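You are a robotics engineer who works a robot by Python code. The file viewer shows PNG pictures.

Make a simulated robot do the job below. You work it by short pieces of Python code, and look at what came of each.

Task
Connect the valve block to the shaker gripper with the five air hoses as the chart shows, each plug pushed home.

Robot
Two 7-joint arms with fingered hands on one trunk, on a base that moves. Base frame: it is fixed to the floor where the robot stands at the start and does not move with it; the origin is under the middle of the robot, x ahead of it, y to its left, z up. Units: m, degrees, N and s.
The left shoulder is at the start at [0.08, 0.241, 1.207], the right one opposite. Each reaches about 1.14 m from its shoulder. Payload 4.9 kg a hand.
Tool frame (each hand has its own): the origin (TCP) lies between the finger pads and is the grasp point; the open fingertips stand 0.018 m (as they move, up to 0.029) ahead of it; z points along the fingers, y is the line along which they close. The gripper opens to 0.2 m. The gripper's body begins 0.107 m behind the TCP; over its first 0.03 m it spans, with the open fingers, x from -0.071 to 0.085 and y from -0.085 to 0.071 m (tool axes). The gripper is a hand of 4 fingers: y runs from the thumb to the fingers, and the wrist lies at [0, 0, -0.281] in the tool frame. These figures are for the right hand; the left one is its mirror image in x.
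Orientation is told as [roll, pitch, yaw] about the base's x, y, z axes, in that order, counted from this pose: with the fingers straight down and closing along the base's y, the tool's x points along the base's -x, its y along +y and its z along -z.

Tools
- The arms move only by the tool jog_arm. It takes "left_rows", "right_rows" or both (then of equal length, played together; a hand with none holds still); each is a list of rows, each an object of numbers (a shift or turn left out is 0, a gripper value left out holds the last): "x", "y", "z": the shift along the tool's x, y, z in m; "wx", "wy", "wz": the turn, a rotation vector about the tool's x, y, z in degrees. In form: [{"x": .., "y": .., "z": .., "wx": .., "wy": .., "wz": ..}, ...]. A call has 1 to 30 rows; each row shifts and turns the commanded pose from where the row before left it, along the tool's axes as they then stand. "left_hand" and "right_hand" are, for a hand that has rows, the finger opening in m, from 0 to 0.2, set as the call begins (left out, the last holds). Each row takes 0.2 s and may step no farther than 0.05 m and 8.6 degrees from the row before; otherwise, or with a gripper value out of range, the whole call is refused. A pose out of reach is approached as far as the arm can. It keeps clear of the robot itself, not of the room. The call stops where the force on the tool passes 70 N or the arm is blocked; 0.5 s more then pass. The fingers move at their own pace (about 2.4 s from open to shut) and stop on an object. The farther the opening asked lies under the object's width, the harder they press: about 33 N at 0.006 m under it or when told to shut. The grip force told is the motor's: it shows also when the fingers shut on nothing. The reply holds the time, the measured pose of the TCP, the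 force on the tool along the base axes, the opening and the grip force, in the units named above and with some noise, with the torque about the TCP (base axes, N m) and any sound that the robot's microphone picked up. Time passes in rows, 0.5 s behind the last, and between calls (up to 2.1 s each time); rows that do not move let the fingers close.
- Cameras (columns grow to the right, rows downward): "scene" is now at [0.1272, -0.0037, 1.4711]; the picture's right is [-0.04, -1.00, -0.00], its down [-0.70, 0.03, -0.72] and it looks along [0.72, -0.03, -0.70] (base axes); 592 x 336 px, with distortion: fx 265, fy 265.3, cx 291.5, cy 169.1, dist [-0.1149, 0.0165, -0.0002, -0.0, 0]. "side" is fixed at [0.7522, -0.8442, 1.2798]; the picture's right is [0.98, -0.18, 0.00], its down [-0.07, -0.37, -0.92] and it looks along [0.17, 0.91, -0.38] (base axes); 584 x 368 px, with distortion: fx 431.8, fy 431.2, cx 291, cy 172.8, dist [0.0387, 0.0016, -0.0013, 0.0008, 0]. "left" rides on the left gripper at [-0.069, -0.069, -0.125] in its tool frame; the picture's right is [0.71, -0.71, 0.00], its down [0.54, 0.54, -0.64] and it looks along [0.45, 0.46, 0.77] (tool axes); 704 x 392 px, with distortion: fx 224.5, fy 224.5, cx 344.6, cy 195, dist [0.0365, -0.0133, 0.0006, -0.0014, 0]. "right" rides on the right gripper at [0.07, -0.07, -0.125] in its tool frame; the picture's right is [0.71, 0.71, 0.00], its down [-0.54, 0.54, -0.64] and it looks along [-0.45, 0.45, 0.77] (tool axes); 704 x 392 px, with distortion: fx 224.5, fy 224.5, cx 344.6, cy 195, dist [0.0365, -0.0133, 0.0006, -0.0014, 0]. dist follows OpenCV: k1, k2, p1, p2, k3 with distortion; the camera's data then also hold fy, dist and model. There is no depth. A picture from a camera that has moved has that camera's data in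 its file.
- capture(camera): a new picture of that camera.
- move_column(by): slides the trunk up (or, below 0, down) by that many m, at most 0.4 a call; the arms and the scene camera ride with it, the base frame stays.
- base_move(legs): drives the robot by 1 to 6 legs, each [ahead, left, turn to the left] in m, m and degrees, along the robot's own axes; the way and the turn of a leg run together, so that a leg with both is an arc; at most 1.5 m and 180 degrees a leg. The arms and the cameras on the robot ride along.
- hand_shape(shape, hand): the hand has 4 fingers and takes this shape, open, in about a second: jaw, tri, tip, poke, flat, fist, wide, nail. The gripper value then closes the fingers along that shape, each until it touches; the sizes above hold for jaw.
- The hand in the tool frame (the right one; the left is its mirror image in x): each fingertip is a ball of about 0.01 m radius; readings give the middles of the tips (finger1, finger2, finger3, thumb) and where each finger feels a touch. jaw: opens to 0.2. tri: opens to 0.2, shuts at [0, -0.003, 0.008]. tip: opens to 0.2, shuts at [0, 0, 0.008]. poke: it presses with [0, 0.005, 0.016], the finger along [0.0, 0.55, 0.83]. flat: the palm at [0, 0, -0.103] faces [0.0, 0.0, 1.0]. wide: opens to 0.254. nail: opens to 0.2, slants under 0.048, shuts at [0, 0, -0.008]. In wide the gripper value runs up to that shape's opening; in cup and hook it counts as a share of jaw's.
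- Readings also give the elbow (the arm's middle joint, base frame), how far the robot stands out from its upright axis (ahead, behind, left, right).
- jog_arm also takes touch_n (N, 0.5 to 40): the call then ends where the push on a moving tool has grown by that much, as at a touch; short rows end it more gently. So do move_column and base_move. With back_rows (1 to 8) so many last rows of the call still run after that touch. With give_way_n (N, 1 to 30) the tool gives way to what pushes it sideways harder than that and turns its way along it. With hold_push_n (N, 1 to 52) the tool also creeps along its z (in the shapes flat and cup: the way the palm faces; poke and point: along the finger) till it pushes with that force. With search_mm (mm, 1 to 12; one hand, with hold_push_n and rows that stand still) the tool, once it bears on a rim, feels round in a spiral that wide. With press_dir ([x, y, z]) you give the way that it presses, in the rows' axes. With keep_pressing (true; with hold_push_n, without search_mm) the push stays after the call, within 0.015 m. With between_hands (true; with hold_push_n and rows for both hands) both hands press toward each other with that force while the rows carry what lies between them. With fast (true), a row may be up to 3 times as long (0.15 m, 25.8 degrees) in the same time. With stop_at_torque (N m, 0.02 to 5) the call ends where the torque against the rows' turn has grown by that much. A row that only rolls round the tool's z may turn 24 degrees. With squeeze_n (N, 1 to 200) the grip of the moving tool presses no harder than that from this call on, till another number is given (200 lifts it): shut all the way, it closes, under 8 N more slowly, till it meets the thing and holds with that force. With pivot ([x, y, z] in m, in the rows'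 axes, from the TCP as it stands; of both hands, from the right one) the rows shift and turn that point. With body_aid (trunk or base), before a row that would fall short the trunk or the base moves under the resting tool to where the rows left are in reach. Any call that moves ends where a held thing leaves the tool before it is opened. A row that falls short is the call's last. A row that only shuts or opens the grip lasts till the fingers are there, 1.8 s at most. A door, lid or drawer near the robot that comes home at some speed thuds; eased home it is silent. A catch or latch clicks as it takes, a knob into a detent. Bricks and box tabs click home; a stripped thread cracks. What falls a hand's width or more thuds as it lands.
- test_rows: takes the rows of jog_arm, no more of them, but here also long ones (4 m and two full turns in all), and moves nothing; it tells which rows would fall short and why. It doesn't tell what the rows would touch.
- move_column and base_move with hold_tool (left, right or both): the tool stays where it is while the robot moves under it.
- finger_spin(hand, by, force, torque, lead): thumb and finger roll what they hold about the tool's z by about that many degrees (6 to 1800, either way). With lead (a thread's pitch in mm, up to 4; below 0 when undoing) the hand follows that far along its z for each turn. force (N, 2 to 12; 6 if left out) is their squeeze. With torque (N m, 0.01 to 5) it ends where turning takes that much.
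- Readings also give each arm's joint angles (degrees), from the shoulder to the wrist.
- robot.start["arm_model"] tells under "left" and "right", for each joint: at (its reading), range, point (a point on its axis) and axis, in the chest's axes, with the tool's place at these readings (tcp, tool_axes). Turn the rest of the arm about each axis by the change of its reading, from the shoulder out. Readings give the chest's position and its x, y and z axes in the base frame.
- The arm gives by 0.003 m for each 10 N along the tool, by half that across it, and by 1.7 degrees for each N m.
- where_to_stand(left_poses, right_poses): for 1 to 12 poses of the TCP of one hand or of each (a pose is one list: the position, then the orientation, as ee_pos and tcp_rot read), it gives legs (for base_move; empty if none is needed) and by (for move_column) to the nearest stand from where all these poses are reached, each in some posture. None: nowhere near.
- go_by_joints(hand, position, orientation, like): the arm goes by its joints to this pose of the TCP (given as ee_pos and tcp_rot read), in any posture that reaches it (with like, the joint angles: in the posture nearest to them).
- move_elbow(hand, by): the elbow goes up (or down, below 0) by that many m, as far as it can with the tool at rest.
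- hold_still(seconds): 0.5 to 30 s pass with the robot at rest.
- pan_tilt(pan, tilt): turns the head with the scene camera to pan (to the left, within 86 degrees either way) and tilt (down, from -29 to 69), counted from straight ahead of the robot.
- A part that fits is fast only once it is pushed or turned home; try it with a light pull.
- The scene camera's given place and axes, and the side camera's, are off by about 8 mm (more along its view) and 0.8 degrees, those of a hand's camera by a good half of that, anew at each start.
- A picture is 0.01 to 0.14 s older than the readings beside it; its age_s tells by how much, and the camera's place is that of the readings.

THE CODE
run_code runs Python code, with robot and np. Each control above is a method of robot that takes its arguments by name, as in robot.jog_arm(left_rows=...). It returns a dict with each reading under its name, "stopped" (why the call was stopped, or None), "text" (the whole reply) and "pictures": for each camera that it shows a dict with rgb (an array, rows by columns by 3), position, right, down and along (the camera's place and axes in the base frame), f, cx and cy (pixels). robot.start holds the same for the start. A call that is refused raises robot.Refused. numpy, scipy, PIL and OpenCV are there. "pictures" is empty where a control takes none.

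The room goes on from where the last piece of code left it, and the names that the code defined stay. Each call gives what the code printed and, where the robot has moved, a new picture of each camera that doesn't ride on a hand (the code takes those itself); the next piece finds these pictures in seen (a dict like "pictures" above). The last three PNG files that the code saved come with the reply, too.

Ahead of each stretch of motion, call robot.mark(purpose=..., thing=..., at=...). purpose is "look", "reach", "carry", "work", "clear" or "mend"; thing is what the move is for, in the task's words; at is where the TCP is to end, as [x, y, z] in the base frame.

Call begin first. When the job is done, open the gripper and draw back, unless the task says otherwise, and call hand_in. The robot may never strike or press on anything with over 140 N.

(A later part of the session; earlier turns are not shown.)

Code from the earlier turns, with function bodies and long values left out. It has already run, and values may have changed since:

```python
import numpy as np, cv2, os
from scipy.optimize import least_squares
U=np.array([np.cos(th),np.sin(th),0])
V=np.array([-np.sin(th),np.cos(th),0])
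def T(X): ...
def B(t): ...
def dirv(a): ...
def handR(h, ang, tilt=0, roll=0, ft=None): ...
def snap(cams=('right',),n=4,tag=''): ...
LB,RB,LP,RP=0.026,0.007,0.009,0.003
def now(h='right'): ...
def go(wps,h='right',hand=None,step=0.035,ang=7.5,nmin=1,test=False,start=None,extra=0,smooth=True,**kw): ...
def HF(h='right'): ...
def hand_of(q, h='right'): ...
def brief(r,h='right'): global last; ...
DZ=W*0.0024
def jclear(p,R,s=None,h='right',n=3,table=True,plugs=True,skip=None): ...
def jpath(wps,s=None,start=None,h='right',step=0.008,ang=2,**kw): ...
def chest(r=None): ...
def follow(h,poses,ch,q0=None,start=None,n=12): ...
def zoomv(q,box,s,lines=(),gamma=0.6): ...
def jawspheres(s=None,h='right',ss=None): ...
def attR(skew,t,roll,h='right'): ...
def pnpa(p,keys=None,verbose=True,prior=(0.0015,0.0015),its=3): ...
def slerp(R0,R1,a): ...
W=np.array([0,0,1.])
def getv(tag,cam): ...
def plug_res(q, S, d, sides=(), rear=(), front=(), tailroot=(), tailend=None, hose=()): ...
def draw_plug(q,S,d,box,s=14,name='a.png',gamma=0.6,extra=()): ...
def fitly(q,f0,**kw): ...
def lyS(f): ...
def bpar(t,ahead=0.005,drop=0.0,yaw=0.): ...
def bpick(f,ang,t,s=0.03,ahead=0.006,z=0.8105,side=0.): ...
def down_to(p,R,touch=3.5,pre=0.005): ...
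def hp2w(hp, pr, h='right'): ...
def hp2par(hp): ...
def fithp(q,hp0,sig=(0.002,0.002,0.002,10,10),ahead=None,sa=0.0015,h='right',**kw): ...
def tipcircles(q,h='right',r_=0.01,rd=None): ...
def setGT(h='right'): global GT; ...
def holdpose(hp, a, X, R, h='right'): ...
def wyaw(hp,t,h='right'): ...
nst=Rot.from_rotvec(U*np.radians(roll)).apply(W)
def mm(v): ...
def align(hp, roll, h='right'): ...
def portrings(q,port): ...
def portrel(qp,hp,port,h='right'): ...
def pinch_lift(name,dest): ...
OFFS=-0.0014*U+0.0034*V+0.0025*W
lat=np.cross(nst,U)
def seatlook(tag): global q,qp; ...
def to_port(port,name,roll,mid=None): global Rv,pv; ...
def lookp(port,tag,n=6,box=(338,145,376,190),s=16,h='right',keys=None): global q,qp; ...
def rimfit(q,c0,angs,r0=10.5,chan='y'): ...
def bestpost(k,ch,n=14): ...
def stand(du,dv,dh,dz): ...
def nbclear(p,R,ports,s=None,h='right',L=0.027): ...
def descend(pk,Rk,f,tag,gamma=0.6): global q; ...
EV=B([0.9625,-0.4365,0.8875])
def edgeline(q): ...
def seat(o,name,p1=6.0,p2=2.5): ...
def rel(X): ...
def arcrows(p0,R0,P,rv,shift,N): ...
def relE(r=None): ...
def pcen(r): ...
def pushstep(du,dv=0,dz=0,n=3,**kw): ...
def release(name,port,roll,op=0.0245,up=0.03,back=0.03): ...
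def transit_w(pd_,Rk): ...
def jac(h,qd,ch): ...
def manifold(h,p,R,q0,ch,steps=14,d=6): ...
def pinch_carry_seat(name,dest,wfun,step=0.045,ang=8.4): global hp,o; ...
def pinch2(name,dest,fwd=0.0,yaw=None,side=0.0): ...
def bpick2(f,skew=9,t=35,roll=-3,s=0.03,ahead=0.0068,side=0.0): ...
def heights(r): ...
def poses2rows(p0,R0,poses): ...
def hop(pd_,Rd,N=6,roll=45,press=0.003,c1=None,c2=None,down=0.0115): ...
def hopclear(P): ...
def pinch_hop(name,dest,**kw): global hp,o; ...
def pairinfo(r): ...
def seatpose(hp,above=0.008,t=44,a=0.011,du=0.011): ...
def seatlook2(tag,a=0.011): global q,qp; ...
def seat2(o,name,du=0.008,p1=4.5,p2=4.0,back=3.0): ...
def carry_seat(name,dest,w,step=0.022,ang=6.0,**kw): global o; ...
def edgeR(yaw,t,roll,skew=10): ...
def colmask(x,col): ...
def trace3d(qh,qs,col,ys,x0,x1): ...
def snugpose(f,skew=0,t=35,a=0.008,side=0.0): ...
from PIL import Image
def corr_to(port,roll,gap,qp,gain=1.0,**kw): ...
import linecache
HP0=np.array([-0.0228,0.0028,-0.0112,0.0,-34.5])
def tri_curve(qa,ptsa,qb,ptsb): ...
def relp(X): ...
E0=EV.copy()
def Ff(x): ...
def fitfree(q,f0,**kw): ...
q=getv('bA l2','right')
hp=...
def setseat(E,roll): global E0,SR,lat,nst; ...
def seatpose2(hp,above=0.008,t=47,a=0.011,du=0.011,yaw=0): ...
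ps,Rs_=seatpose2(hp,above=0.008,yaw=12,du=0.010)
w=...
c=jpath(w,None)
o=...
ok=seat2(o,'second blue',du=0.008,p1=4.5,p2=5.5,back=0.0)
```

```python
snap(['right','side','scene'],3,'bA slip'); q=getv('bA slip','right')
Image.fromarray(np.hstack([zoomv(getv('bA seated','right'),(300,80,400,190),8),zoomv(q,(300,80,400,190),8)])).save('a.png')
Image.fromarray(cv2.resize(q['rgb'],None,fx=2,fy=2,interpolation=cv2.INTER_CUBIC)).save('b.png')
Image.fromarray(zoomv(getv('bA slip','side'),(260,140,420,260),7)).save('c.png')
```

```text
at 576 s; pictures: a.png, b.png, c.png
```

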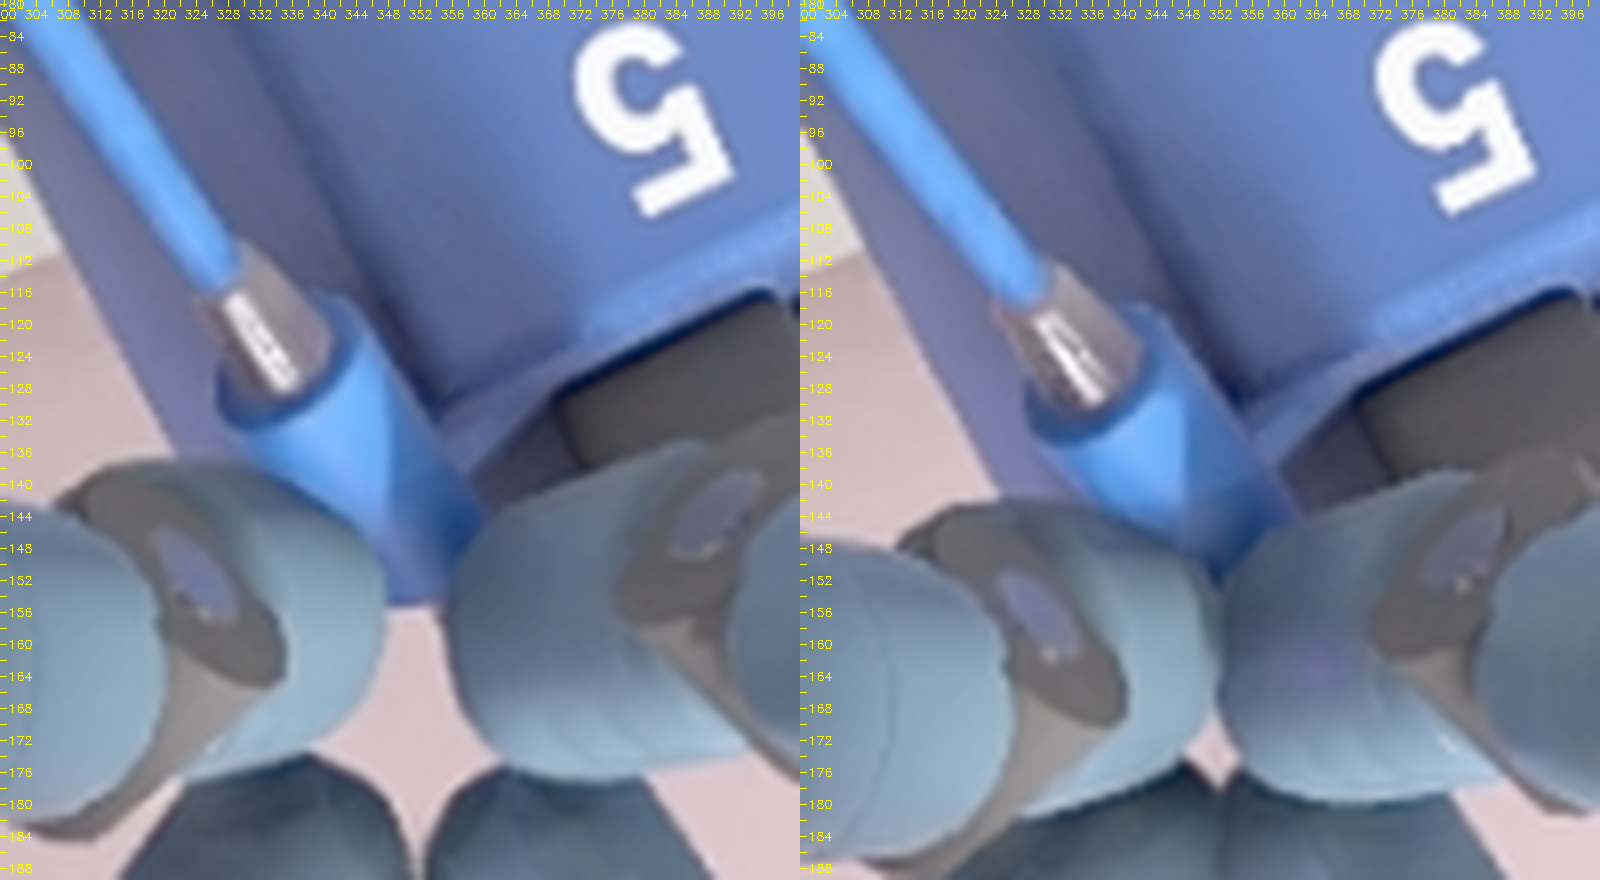

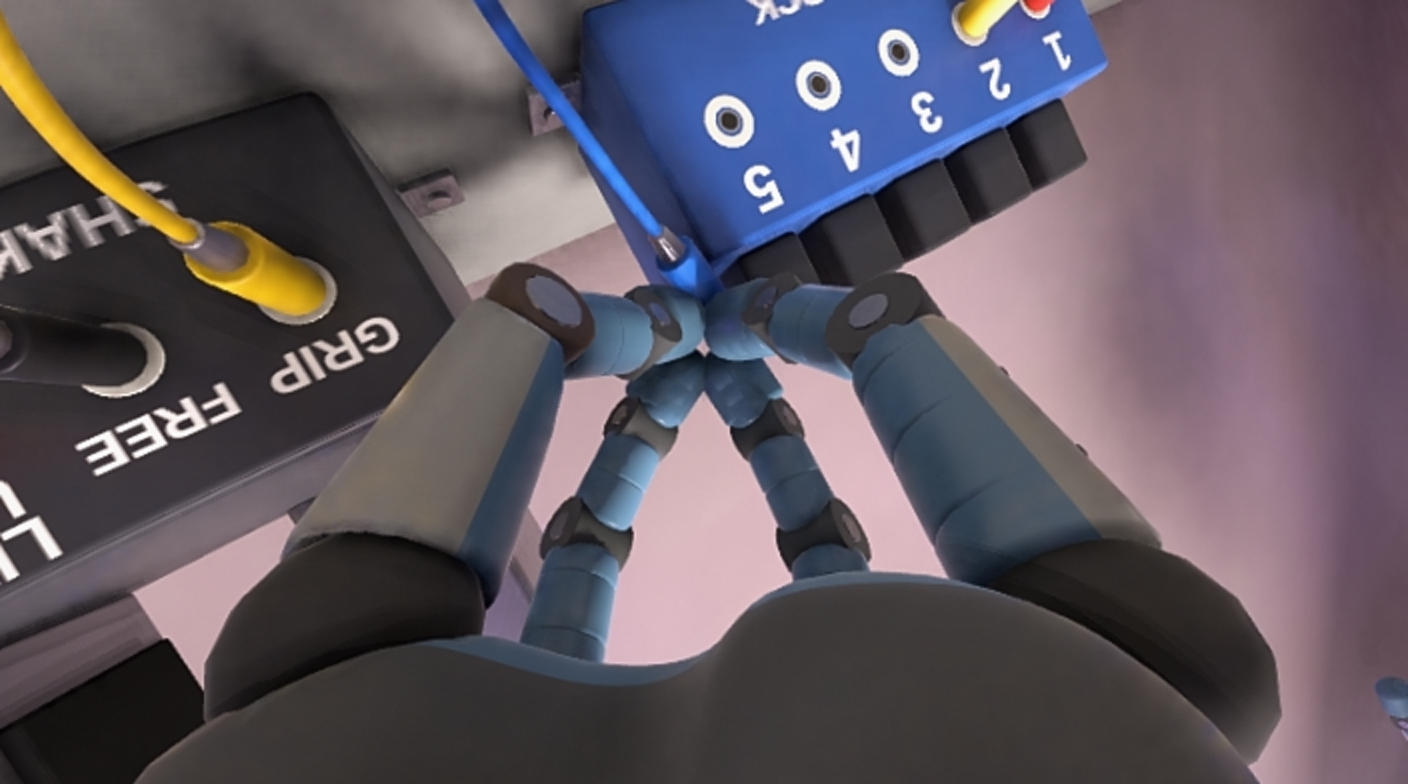

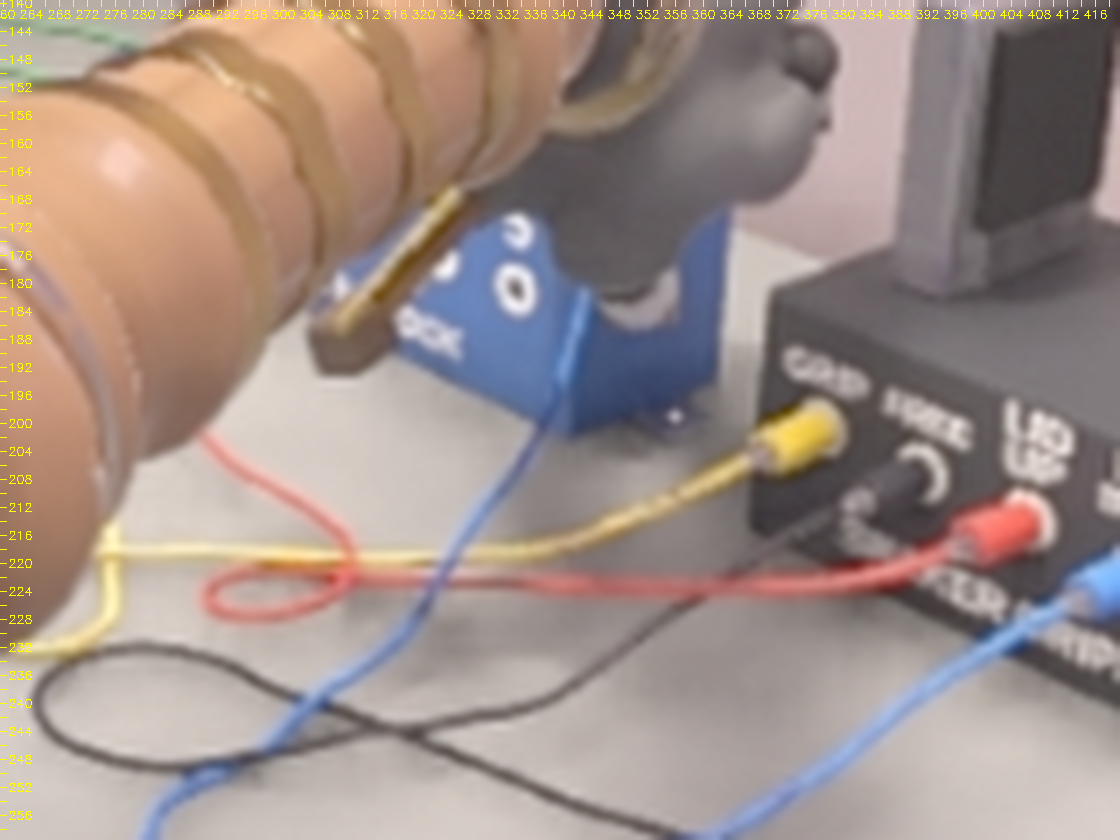

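```python
qp=pnpa(q)[0]; q0=pnpa(getv('bA seated','right'))[0]
def fit6(qq,S0,d0,**kw):
    def mk(x):
        y,p=np.radians(x[3:5]); return S0+B(x[:3]/1000),dirv(x[3])*np.cos(p)+W*np.sin(p)
    o_=least_squares(lambda x:np.r_[plug_res(qq,*mk(x),**kw)/0.4,x[:3]/30],[0,0,0,d0[0],d0[1]]); S,d=mk(o_.x)
    sd=np.sqrt(np.diag(np.linalg.inv(o_.jac.T@o_.jac)))
    print('S rel E0',np.round(T(S-E0)*1000,1),'yaw %.1f pitch %.1f'%tuple(o_.x[3:]),'sd',np.round(sd,1),'rms %.2f'%(np.sqrt(np.mean(o_.fun[:-3]**2))*0.4),'front',np.round(T(S+LB*d-E0)*1000,1),'tip',np.round(T(S+(LB+LP)*d-E0)*1000,1)); return S,d
S0,d0=fit6(q0,E0+B([-0.003,-0.012,-0.005]),(30,35),rear=[(326.5,128.5),(329,132.8),(334,133.2),(341.5,127),(343.8,120),(341.5,116.3)],sides=[(347,122.5),(352,130),(358,139.5),(335,137.3)],front=[(349,155.2),(353,155.2)],tailend=(326.8,113.8))
S1,d1=fit6(qp,S0,(30,35),rear=[(327.5,130.5),(330,134.7),(335,135),(342.5,129),(345,122),(342.5,117.8)],sides=[(348.5,124),(353.5,131.5),(360,141.5),(336,139.5),(340,143)],tailend=(327.6,115.6))
draw_plug(qp,S1,d1,(310,95,390,185),s=9,extra=edgeline(qp))
pm,Rm=hand_of(qp); print('TCP rel E0',np.round(T(pm-E0)*1000,1))
for k in linecache.cache:
    if k.startswith('code') and any(('kB seat 2' in l) for l in linecache.cache[k][2]): n0=int(k[4:]); break
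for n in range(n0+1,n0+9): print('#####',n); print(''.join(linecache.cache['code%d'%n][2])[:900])
```

```text
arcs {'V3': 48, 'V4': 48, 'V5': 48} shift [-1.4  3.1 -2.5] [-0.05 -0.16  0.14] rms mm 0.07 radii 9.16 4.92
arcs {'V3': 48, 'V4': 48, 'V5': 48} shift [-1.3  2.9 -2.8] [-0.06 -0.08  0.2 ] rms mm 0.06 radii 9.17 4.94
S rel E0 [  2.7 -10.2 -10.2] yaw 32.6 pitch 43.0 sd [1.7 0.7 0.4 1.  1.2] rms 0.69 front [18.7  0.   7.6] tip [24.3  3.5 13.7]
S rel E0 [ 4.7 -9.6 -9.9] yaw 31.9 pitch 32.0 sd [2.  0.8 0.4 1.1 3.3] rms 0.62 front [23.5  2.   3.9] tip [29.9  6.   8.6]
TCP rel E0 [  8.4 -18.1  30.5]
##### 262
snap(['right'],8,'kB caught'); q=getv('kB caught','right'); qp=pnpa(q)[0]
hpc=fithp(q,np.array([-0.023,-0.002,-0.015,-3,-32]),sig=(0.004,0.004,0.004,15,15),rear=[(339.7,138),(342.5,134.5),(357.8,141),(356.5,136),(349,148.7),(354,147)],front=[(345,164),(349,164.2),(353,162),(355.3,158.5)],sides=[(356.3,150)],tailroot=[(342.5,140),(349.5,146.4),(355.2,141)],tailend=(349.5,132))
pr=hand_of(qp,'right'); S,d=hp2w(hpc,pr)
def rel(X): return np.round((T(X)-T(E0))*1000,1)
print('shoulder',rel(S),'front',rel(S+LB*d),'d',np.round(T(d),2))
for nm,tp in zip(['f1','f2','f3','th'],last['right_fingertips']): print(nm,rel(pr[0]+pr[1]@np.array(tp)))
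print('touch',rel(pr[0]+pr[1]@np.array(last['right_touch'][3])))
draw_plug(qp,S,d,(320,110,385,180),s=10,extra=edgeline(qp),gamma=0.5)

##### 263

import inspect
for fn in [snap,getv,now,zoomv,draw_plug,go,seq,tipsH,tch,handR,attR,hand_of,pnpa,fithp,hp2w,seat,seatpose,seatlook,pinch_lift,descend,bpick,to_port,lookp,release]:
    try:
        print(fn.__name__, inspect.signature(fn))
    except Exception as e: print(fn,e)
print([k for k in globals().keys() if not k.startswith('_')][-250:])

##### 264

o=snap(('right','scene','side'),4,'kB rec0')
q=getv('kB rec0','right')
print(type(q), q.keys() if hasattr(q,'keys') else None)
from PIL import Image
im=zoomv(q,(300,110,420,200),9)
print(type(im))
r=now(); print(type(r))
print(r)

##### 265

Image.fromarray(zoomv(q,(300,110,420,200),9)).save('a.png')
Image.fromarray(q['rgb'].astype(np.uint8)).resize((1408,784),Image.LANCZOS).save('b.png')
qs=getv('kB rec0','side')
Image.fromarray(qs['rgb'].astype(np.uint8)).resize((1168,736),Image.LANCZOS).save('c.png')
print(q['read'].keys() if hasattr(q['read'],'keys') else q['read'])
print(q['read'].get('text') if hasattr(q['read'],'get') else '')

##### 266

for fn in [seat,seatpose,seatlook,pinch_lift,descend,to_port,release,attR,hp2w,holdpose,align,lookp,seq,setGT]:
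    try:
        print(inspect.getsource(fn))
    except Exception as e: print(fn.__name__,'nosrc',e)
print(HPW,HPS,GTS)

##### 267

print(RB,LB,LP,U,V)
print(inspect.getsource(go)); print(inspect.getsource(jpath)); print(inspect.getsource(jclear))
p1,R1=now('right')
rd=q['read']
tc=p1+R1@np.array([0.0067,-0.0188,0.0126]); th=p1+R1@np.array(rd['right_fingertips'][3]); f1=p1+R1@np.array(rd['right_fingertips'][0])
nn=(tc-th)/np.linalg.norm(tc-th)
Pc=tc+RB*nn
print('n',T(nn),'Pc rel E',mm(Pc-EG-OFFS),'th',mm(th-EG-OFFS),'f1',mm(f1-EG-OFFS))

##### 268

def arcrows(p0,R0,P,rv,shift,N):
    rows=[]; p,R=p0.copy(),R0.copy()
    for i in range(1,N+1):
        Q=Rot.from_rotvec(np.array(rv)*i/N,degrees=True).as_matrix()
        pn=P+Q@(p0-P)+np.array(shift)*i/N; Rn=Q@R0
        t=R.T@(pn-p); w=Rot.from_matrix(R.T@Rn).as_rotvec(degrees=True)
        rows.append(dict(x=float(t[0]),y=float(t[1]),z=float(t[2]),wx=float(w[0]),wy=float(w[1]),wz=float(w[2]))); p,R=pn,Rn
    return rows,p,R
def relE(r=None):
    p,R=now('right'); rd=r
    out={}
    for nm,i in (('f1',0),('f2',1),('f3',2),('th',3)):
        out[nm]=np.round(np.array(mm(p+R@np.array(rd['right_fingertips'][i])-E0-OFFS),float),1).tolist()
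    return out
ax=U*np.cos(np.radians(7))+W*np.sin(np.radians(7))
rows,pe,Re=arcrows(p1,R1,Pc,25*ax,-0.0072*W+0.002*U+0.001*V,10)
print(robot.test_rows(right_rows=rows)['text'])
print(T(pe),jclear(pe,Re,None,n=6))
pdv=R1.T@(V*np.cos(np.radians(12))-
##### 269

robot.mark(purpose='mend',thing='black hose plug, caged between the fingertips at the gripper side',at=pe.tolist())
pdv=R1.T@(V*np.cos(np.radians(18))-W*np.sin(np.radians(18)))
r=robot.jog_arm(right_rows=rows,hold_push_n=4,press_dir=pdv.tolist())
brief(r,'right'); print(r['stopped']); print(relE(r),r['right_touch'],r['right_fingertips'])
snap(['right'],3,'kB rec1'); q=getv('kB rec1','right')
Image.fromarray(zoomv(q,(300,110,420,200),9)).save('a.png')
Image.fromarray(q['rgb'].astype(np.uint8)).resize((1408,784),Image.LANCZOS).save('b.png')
at 576 s; pictures: a.png
```

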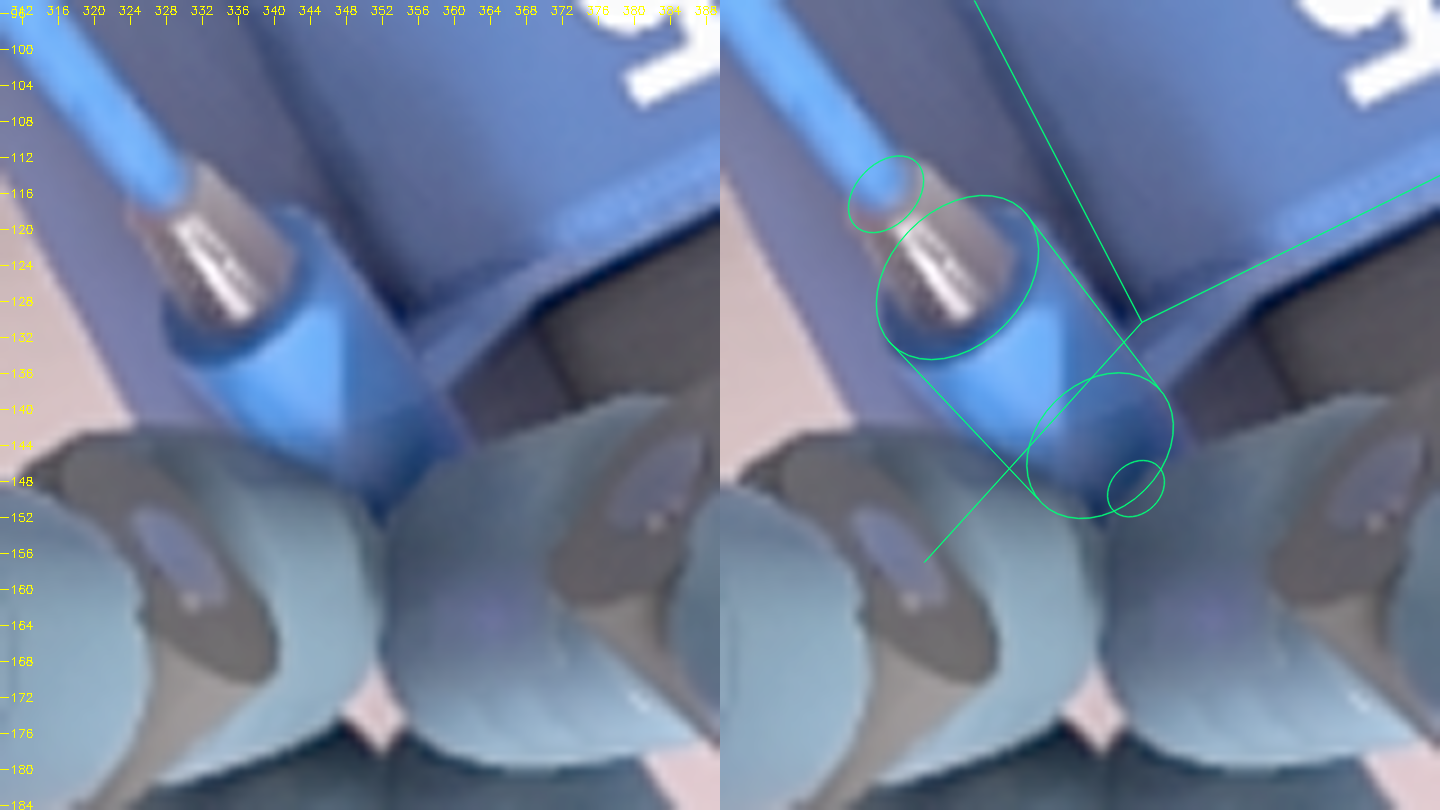

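```python
snap(['right'],10,'bA slip2'); q=getv('bA slip2','right'); qp=pnpa(q)[0]
Image.fromarray(zoomv(q,(315,100,375,165),18,gamma=0.7)).save('b.png')
def edgedist(S,d):
    # nearest approach of the body axis segment to the edge line
    a=np.linspace(0,LB,53); P=T(S[None]+a[:,None]*d-E0); D=np.hypot(P[:,1],P[:,2]); i=D.argmin(); return D[i],a[i],P[i]
def fit6e(qq,S0,d0,w=0.0005,**kw):
    def mk(x):
        y,p=np.radians(x[3:5]); return S0+B(x[:3]/1000),dirv(x[3])*np.cos(p)+W*np.sin(p)
    o_=least_squares(lambda x:np.r_[plug_res(qq,*mk(x),**kw)/0.4,(edgedist(*mk(x))[0]-RB)/w,x[:3]/30],[-5,-3,1,d0[0],d0[1]],diff_step=1e-3,x_scale=1); S,d=mk(o_.x)
    print('S rel E0',np.round(T(S-E0)*1000,1),'yaw %.1f pitch %.1f'%tuple(o_.x[3:]),'res',np.round(o_.fun[:-3]*0.4,1),'front',np.round(T(S+LB*d-E0)*1000,1),'contact',edgedist(S,d)); return S,d
S0,d0=fit6e(q0,S0,(30,40),rear=[(326.5,128.5),(329,132.8),(334,133.2),(341.5,127),(343.8,120),(341.5,116.3)],sides=[(347,122.5),(352,130),(358,139.5),(335,137.3)],front=[(349,155.2),(353,155.2)],tailend=(326.8,113.8))
S1,d1=fit6e(qp,S1,(30,40),rear=[(327.5,130.5),(330,134.7),(335,135),(342.5,129),(345,122),(342.5,117.8)],sides=[(348.5,124),(353.5,131.5),(360,141.5),(336,139.5),(340,143)],tailend=(327.6,115.6))
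draw_plug(qp,S1,d1,(310,95,390,185),s=9,extra=edgeline(qp))
pm,Rm=hand_of(qp)
for nm,tp in (('LL',(-8.6,9.3,-5.9)),('UL',(9.2,8.6,-5.8)),('UR',(8.1,-9.1,-5.7)),('LR',(-11,-10.2,-6.4))):
    X=pm+Rm@HF('right')@(np.array(tp)/1000); a=(X-S1)@d1; print(nm,np.round(T(X-E0)*1000,1),'along %.1f radial %.1f'%(a*1000,np.linalg.norm(X-S1-a*d1)*1000))
```

```text
arcs {'V3': 48, 'V4': 48, 'V5': 48} shift [-1.4  3.1 -2.5] [-0.05 -0.16  0.14] rms mm 0.07 radii 9.16 4.92
S rel E0 [ -2.1 -12.2  -9.2] yaw 31.5 pitch 41.0 res [-0.1 -0.2 -0.7 -2.4  0.1 -0.1  0.2 -0.7 -0.7  0.4 -0.2  0.2 -0.4 -0.9 -1. ] front [14.6 -1.9  7.9] contact (np.float64(0.00571398239416787), np.float64(0.0185), array([ 0.0098, -0.0049,  0.003 ]))
S rel E0 [ -1.9 -12.1  -8. ] yaw 33.1 pitch 38.6 res [ 0.  -0.4 -1.2 -1.5 -2.1  0.2  0.3  0.2 -0.5 -0.6  0.  -0.3 -0.5 -1.2] front [15.1 -1.   8.3] contact (np.float64(0.005516756960068064), np.float64(0.0175), array([ 0.0096, -0.0047,  0.003 ]))
LL [ 4.5 -5.6 25.8] along 28.0 radial 20.9
UL [16.4 -9.9 38.3] along 41.8 radial 27.1
UR [ 20.1 -24.6  29.1] along 32.2 radial 31.2
LR [  8.2 -21.2  14.5] along 16.8 radial 20.2
at 576 s; pictures: b.png, a.png
```

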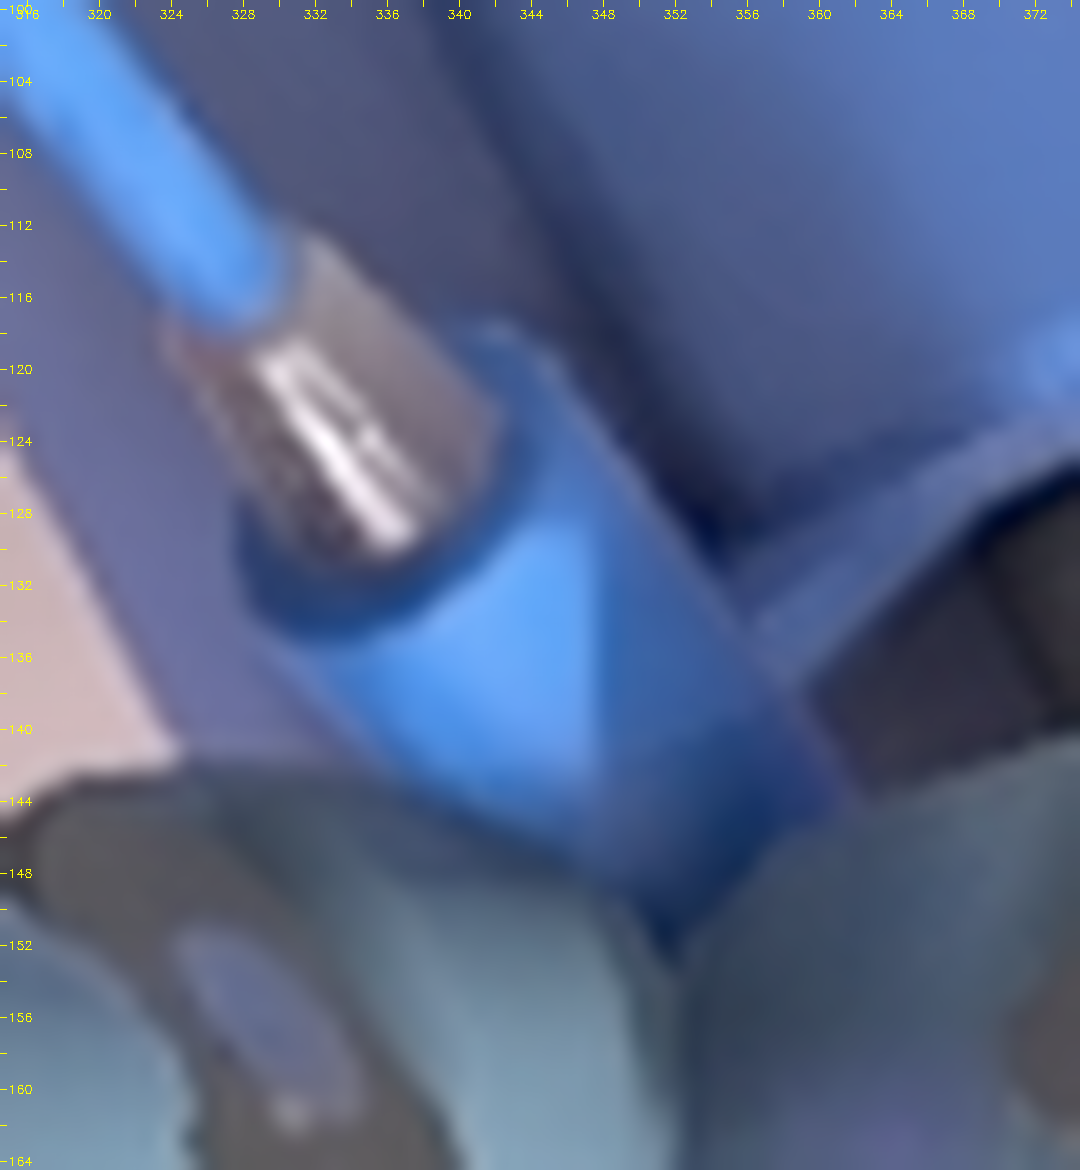

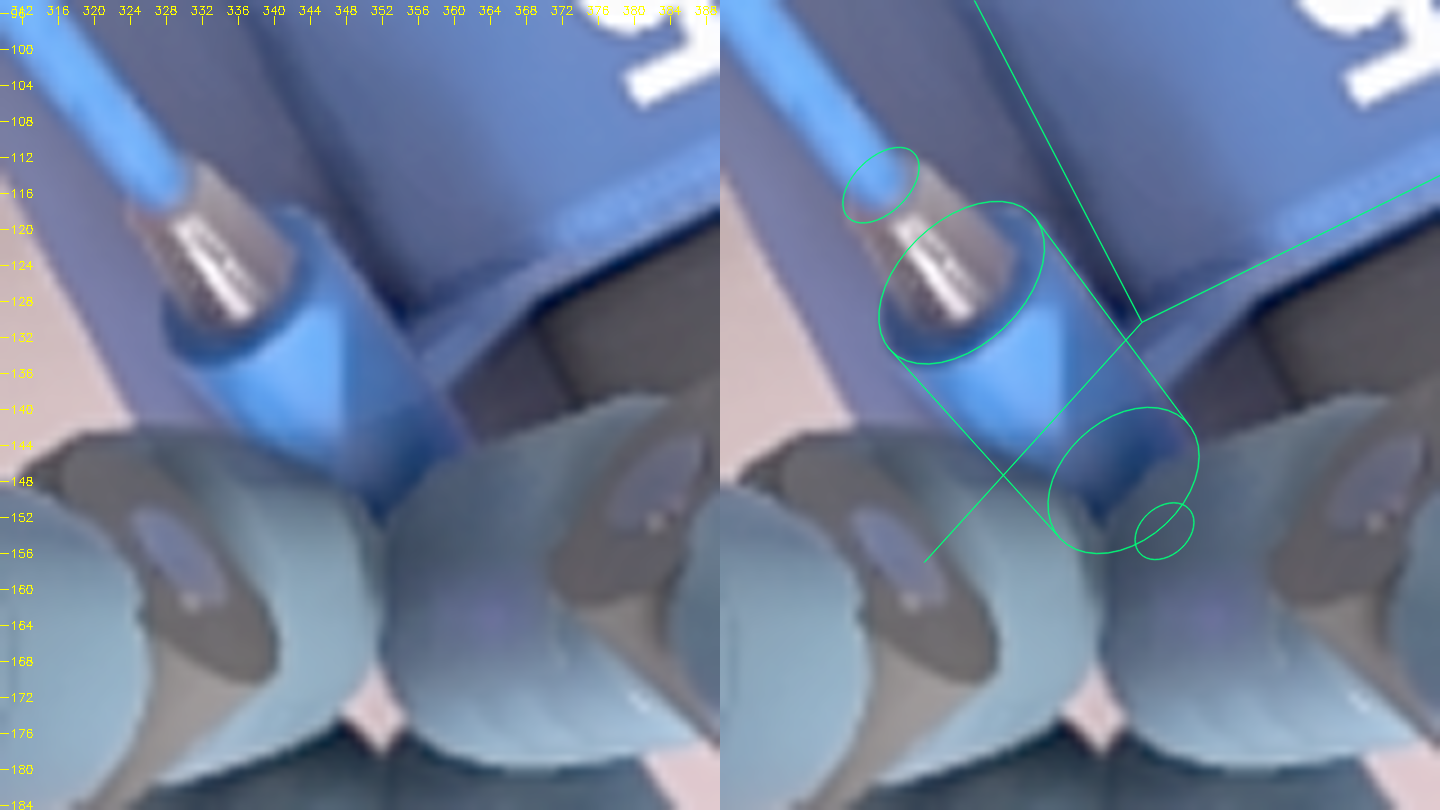

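```python
Sx=E0+B([-0.0012,-0.0119,-0.0084]); dx=dirv(32.5)*np.cos(np.radians(39.5))+W*np.sin(np.radians(39.5))
def airR(d,phi,tau,psi=0):
    l0=np.cross(W,d); l0/=np.linalg.norm(l0); n0=np.cross(d,l0)
    Q=np.array([d,l0,n0]).T@np.array([U,V,W])      # maps the table frame onto the plug frame
    return Q@attR(psi,tau,phi)
def airpose(S,d,phi,tau,s,a=0.007,psi=0,above=0.0):
    R=airR(d,phi,tau,psi); l0=np.cross(W,d); l0/=np.linalg.norm(l0); n0=np.cross(d,l0); n=n0*np.cos(np.radians(phi))-l0*np.sin(np.radians(phi))
    return S+a*d+above*n-R@HF('right')@np.array([-s,0,-0.0078]),R,n
def gts(s,su=None):
    su=s if su is None else su; return {'LL':(-s,s,-8.0),'UL':(su,su,-8.0),'UR':(su,-su,-8.0),'LR':(-s,-s,-8.0)}
for tau in (15,25,33):
    for phi in (20,30,40,50,60):
        GT=gts(19.5); p_,R_,n_=airpose(Sx,dx,phi,tau,0.0155); 
        c1=jclear(p_+DZ,R_,None,n=3); GT=gts(14.5,12); c2=jclear(p_+DZ,R_,None,n=2)
        cam=T(p_+R_@HF('right')@np.array([-0.105,0,0.133]))
        print(tau,phi,c1,c2,'cam',np.round(cam,3))
print(DZ)
```

```text
15 20 [(-4.9, 'base', 'LR1'), (-4.6, 'sol5', 'UL2'), (1.9, 'valve', 'LL2')] [(-4.3, 'valve', 'LL2'), (-3.7, 'base', 'LR1')] cam [ 0.85  -0.565  0.887]
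15 30 [(-10.8, 'base', 'LR0'), (-2.3, 'sol5', 'UL2'), (-1.2, 'jawL', 'UR0')] [(-9.3, 'base', 'LR0'), (-3.2, 'valve', 'LL2')] cam [ 0.864 -0.577  0.881]
15 40 [(-15.8, 'jawL', 'UR0'), (-14.9, 'base', 'LR0'), (-11.9, 'padL', 'palm')] [(-15.6, 'jawL', 'UR0'), (-14.6, 'base', 'LR0')] cam [ 0.878 -0.587  0.872]
15 50 [(-20.5, 'base', 'LR0'), (-19.5, 'jawL', 'palm'), (-12.7, 'padL', 'palm')] [(-20.3, 'base', 'LR0'), (-19.5, 'jawL', 'palm')] cam [ 0.893 -0.594  0.861]
15 60 [(-34.0, 'jawR', 'wristball'), (-31.5, 'base', 'palm'), (-20.6, 'jawL', 'UR0')] [(-34.0, 'jawR', 'wristball'), (-31.5, 'base', 'palm')] cam [ 0.908 -0.598  0.849]
25 20 [(-2.6, 'base', 'LR1'), (0.7, 'sol5', 'UL2'), (1.5, 'valve', 'LL2')] [(-4.2, 'valve', 'LL2'), (-1.6, 'base', 'LR0')] cam [ 0.846 -0.559  0.859]
25 30 [(-7.2, 'base', 'LR0'), (2.6, 'valve', 'LL2'), (3.3, 'sol5', 'UL2')] [(-5.9, 'base', 'LR0'), (-3.2, 'valve', 'LL2')] cam [ 0.857 -0.568  0.854]
25 40 [(-10.3, 'base', 'palm'), (-9.1, 'jawL', 'UR0'), (-0.1, 'plugG1', 'LR0')] [(-10.3, 'base', 'palm'), (-8.5, 'jawL', 'UR0')] cam [ 0.868 -0.576  0.847]
25 50 [(-25.9, 'base', 'palm'), (-18.8, 'jawL', 'UR0'), (-12.7, 'padL', 'UR0')] [(-25.9, 'base', 'palm'), (-18.7, 'jawL', 'UR0')] cam [ 0.88  -0.582  0.839]
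25 60 [(-40.4, 'base', 'palm'), (-19.9, 'jawL', 'UR0'), (-13.8, 'padL', 'palm')] [(-40.4, 'base', 'palm'), (-19.9, 'jawL', 'UR0')] cam [ 0.892 -0.585  0.829]
33 20 [(-1.3, 'base', 'LR0'), (1.1, 'valve', 'LL2'), (5.3, 'sol5', 'UL2')] [(-4.1, 'valve', 'LL2'), (-0.1, 'base', 'LR0')] cam [ 0.845 -0.551  0.837]
33 30 [(-4.0, 'base', 'LR0'), (-0.4, 'plugG1', 'LR0'), (2.3, 'valve', 'LL2')] [(-3.2, 'base', 'LR0'), (-3.1, 'valve', 'LL2')] cam [ 0.854 -0.558  0.833]
33 40 [(-12.4, 'base', 'palm'), (-9.0, 'plugG1', 'LR0'), (-5.4, 'jawL', 'UR0')] [(-12.4, 'base', 'palm'), (-8.0, 'plugG1', 'LR0')] cam [ 0.863 -0.564  0.828]
33 50 [(-26.5, 'base', 'palm'), (-15.8, 'jawL', 'UR0'), (-10.3, 'plugG1', 'LR0')] [(-26.5, 'base', 'palm'), (-15.1, 'jawL', 'UR0')] cam [ 0.872 -0.568  0.821]
33 60 [(-39.0, 'base', 'palm'), (-18.4, 'jawL', 'UR0'), (-10.0, 'plugG2', 'palm')] [(-39.0, 'base', 'palm'), (-18.5, 'jawL', 'UR0')] cam [ 0.881 -0.571  0.814]
[0.     0.     0.0024]
at 576 s; pictures: none, as the robot has not moved
```

```python
res=[]
for tau in (18,24,30):
    for phi in (0,8,16,24):
        for psi in (0,-8,-16):
            GT=gts(17); p_,R_,n_=airpose(Sx,dx,phi,tau,0.0125,a=-0.007,psi=psi)
            c1=jclear(p_+DZ,R_,None,n=3); GT=gts(12,11); c2=jclear(p_+DZ,R_,None,n=1)
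            cam=T(p_+R_@HF('right')@np.array([-0.105,0,0.133]))
            res.append((min(c1[0][0],c2[0][0]),tau,phi,psi,c1,np.round(cam,3)))
for x in sorted(res,key=lambda x:-x[0])[:16]: print(x)
# where do the other hoses run?
qd=getv('bA slip','side'); qs=getv('bA slip','scene')
Image.fromarray(zoomv(qs,(270,190,390,300),10)).save('b.png')
```

```text
(2.8, 30, 16, -8, [(7.1, 'valve', 'LL2'), (8.6, 'plugG1', 'LR0'), (13.7, 'sol5', 'UL2')], array([ 0.818, -0.541,  0.84 ]))
(2.6, 24, 24, -16, [(6.9, 'valve', 'LL2'), (10.3, 'plugG1', 'LR0'), (12.2, 'sol5', 'UL2')], array([ 0.816, -0.543,  0.864]))
(2.6, 30, 24, -16, [(6.5, 'valve', 'LL2'), (10.7, 'plugG1', 'LR0'), (14.7, 'base', 'UR1')], array([ 0.813, -0.535,  0.849]))
(2.5, 30, 16, 0, [(3.8, 'plugG1', 'LR0'), (7.5, 'base', 'LR1'), (8.5, 'valve', 'UL2')], array([ 0.831, -0.556,  0.835]))
(2.3, 24, 24, -8, [(5.4, 'plugG1', 'LR0'), (7.9, 'valve', 'UL2'), (11.3, 'base', 'LR1')], array([ 0.827, -0.557,  0.856]))
(2.2, 30, 24, -8, [(2.2, 'plugG1', 'LR0'), (8.2, 'valve', 'LL2'), (12.8, 'base', 'LR1')], array([ 0.824, -0.549,  0.84 ]))
(1.7, 24, 16, -16, [(5.8, 'valve', 'LL2'), (10.8, 'sol5', 'UL2'), (15.9, 'plugG1', 'LR0')], array([ 0.809, -0.531,  0.864]))
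(1.7, 30, 16, -16, [(5.5, 'valve', 'LL2'), (13.4, 'sol5', 'UL2'), (16.2, 'plugG1', 'LR0')], array([ 0.807, -0.524,  0.848]))
(1.5, 30, 8, -8, [(5.8, 'valve', 'LL2'), (12.2, 'sol5', 'UL2'), (13.8, 'plugG1', 'LR0')], array([ 0.812, -0.531,  0.84 ]))
(1.3, 24, 24, 0, [(1.3, 'plugG1', 'LR0'), (3.3, 'base', 'LR1'), (8.0, 'valve', 'UL2')], array([ 0.84 , -0.57 ,  0.849]))
(1.2, 30, 8, 0, [(7.2, 'valve', 'UL2'), (9.2, 'plugG1', 'LR0'), (10.7, 'base', 'LR1')], array([ 0.824, -0.548,  0.837]))
(1.1, 24, 16, -8, [(6.9, 'valve', 'UL2'), (10.8, 'plugG1', 'LR0'), (10.9, 'sol5', 'UL2')], array([ 0.819, -0.546,  0.857]))
(0.9, 18, 24, -16, [(6.1, 'valve', 'UL2'), (9.6, 'sol5', 'UL2'), (11.1, 'jawL', 'UR0')], array([ 0.82, -0.55,  0.88]))
(0.8, 30, 8, -16, [(4.2, 'valve', 'LL2'), (12.0, 'sol5', 'UL2'), (20.5, 'plugG1', 'LR0')], array([ 0.803, -0.513,  0.845]))
(0.7, 24, 8, -16, [(4.6, 'valve', 'LL2'), (9.4, 'sol5', 'UL2'), (20.6, 'plugG1', 'LR0')], array([ 0.803, -0.519,  0.862]))
(0.6, 24, 16, 0, [(6.8, 'valve', 'UL2'), (6.9, 'base', 'LR1'), (6.9, 'plugG1', 'LR0')], array([ 0.831, -0.561,  0.852]))
at 576 s; pictures: b.png
```

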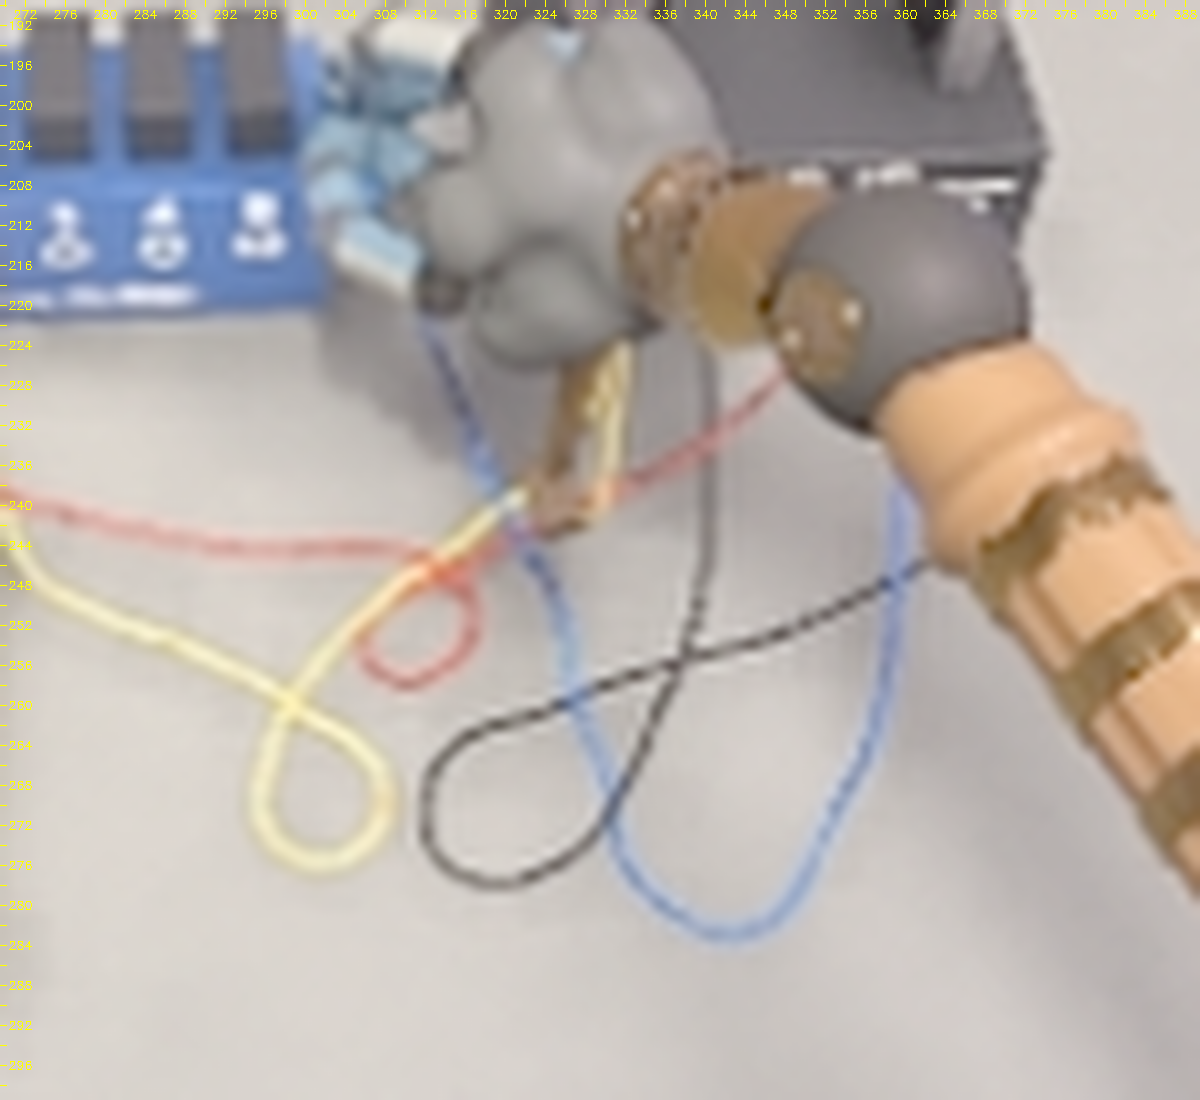

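```python
TA,PH,PS=27,16,-8
off=now('right')[0]-hand_of(qp)[0]; print(mm(off))
pg,Rg,ng=airpose(Sx,dx,PH,TA,0.0125,a=-0.007,psi=PS)
def plugclear(p,R,S,d):
    Sp,N=jawspheres(None); P=Sp[:,:3]@R.T+p; a=(P-S)@d; rad=np.linalg.norm(P-S-a[:,None]*d,axis=1)
    db=np.hypot(np.maximum(np.maximum(-a,a-LB),0),np.maximum(rad-RB,0))-Sp[:,3]; dh=np.hypot(np.maximum(np.maximum(-0.05-a,a-LB-LP),0),np.maximum(rad-0.0025,0))-Sp[:,3]
    D=np.minimum(db,dh); i=D.argmin(); return round(D[i]*1000,1),N[i]
GT={'LL':(-8.6,9.3,-5.9),'UL':(9.2,8.6,-5.8),'UR':(8.1,-9.1,-5.7),'LR':(-11,-10.2,-6.4)}
pm,Rm=hand_of(qp)
wp=[(pm+0.008*ng,Rm),(pg+0.027*ng,Rg)]
p0,R0=pm,Rm
for s in np.linspace(0,1,6): print(plugclear(wp[0][0]+s*(wp[1][0]-wp[0][0]),slerp(Rm,Rg,s),Sx,dx),end=' ')
print(plugclear(pm,Rm,Sx,dx)); print(jpath([(p+DZ,R) for p,R in wp],None,start=(pm+DZ,Rm)))
GT=gts(17)
for ab in (0.027,0.02,0.012,0.008,0.004,0): print(ab,plugclear(pg+ab*ng,Rg,Sx,dx),end=' ')
Sp,N=jawspheres(None); P=T(Sp[:,:3]@Rg.T+pg)
Y=np.array([[0.925,-0.547,0.847],[0.905,-0.543,0.84],[0.885,-0.532,0.828],[0.865,-0.51,0.817],[0.845,-0.485,0.812]]); Rr=np.array([[0.925,-0.627,0.847],[0.89,-0.60,0.837],[0.865,-0.55,0.825],[0.84,-0.495,0.815]])
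for nm,Cv in (('yellow',Y),('red',Rr)):
    tt=np.linspace(0,len(Cv)-1,60); CC=np.array([np.interp(tt,np.arange(len(Cv)),Cv[:,k]) for k in range(3)]).T
    D=np.linalg.norm(P[:,None]-CC[None],axis=2).min(1)-Sp[:,3]-0.0025; i=D.argmin(); print('\n',nm,round(D[i]*1000,1),N[i])
go([(p+off,R) for p,R in wp]+[(pg+off,Rg)],test=True,step=0.01,ang=4)
print(follow('right',[(pg+off,Rg)],chest(last)))
```

```text
(np.float64(-0.7362644889309637), np.float64(2.9035555068794907), np.float64(1.6640185257535967))
(np.float64(10.6), 'LR2') (np.float64(11.2), 'LR2') (np.float64(11.7), 'LR2') (np.float64(12.3), 'LR2') (np.float64(13.0), 'LR2') (np.float64(14.6), 'LR2') (np.float64(3.1), 'LR2')
[(16.5, 'jawL', 'UR0', 0.17), (18.0, 'base', 'LR1', 0.92), (18.3, 'plugG1', 'LR0', 1.0), (18.7, 'sol5', 'LL2', 0.08), (22.5, 'valve', 'LR2', 0.08)]
0.027 (np.float64(14.5), 'LL2') 0.02 (np.float64(9.5), 'LL2') 0.012 (np.float64(5.2), 'LL2') 0.008 (np.float64(3.9), 'LL2') 0.004 (np.float64(3.2), 'LL2') 0 (np.float64(1.4), 'UL2') 
 yellow 10.0 LR0

 red 26.0 cam
10 every row is in reach
right fingertips at the last pose, as now bent (base frame): [[1.048, 0.065, 0.882], [1.055, 0.069, 0.897], [1.07, 0.062, 0.892], [1.064, 0.057, 0.875]]
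[(np.float64(0.0), 46, [61, 33, -94, 78, 89, -20, -86], [(153, 'table', 'fore'), (175, 'base', 'fore')], array([ 0.4 , -0.79,  1.12]))]
at 576 s; pictures: scene, side
```

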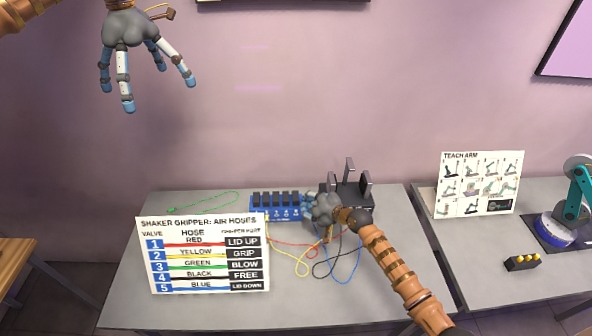

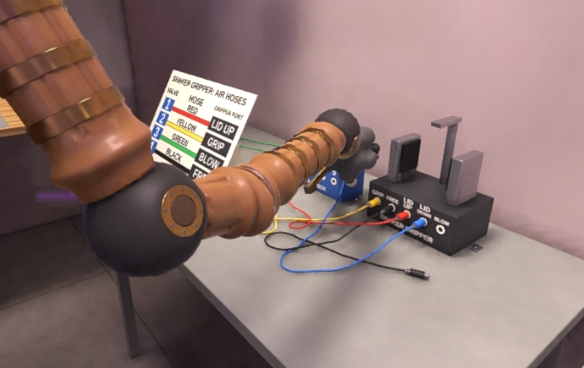

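```python
robot.mark(purpose='mend',thing='second blue hose plug, leaning on the block edge: new grip behind its shoulder',at=(pg+off).tolist())
r=go([(p+off,R) for p,R in wp],step=0.007,ang=4,touch_n=4)
if not r['stopped']:
    r=go([(pg+0.020*ng+off,Rg)],hand=0.0295,step=0.003,ang=4,squeeze_n=8,touch_n=4); pairinfo(r)
snap(['right'],6,'bA air1'); q=getv('bA air1','right'); qa=pnpa(q)[0]
draw_plug(qa,Sx,dx,(320,85,390,185),s=9,extra=edgeline(qa))
Image.fromarray(cv2.resize(q['rgb'],None,fx=2,fy=2,interpolation=cv2.INTER_CUBIC)).save('b.png')
```

```text
t 578.4 stop None | T [ 0.9477 -0.4685  0.9096] rpy [64.9, -24.0, -7.0] F [-0.2  0.5  0.9] M [-0.01  0.02  0.02] open 0.0119 grip 0.0 q [66.1, 33.7, -96.3, 83.9, 82.5, -22.1, -79.9] elb [ 0.38 -0.81  1.11] {"right joints allow a turn about the tool's z of": [260.0, -90.0]}
 settled [ 0.9461 -0.4697  0.9094] err [-1.  -1.4 -0.8] [-0.06 -0.17 -0.25]
t 579.4 stop None | T [ 0.9526 -0.4611  0.9041] rpy [64.9, -23.9, -6.4] F [-0.1  0.   0.2] M [-0.01  0.02  0.01] open 0.0291 grip 0.1 q [64.0, 33.6, -95.0, 82.3, 84.1, -22.1, -81.6] elb [ 0.39 -0.8   1.12] {"right joints allow a turn about the tool's z of": [260.0, -90.0]}
 settled [ 0.9495 -0.4617  0.9052] err [-0.1  2.6  0.1] [0.03 0.   0.39]
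[[-16.8, 17.0, -8.1], [17.5, 16.6, -7.2], [16.9, -17.3, -8.2], [-19.0, -17.4, -8.0]] [] pair 34.4
arcs {'V3': 46, 'V4': 48, 'V5': 48} shift [-1.8  2.6 -3.8] [-0.1  -0.1   0.07] rms mm 0.12 radii 9.16 4.87
at 579 s; pictures: scene, side, a.png, b.png
```

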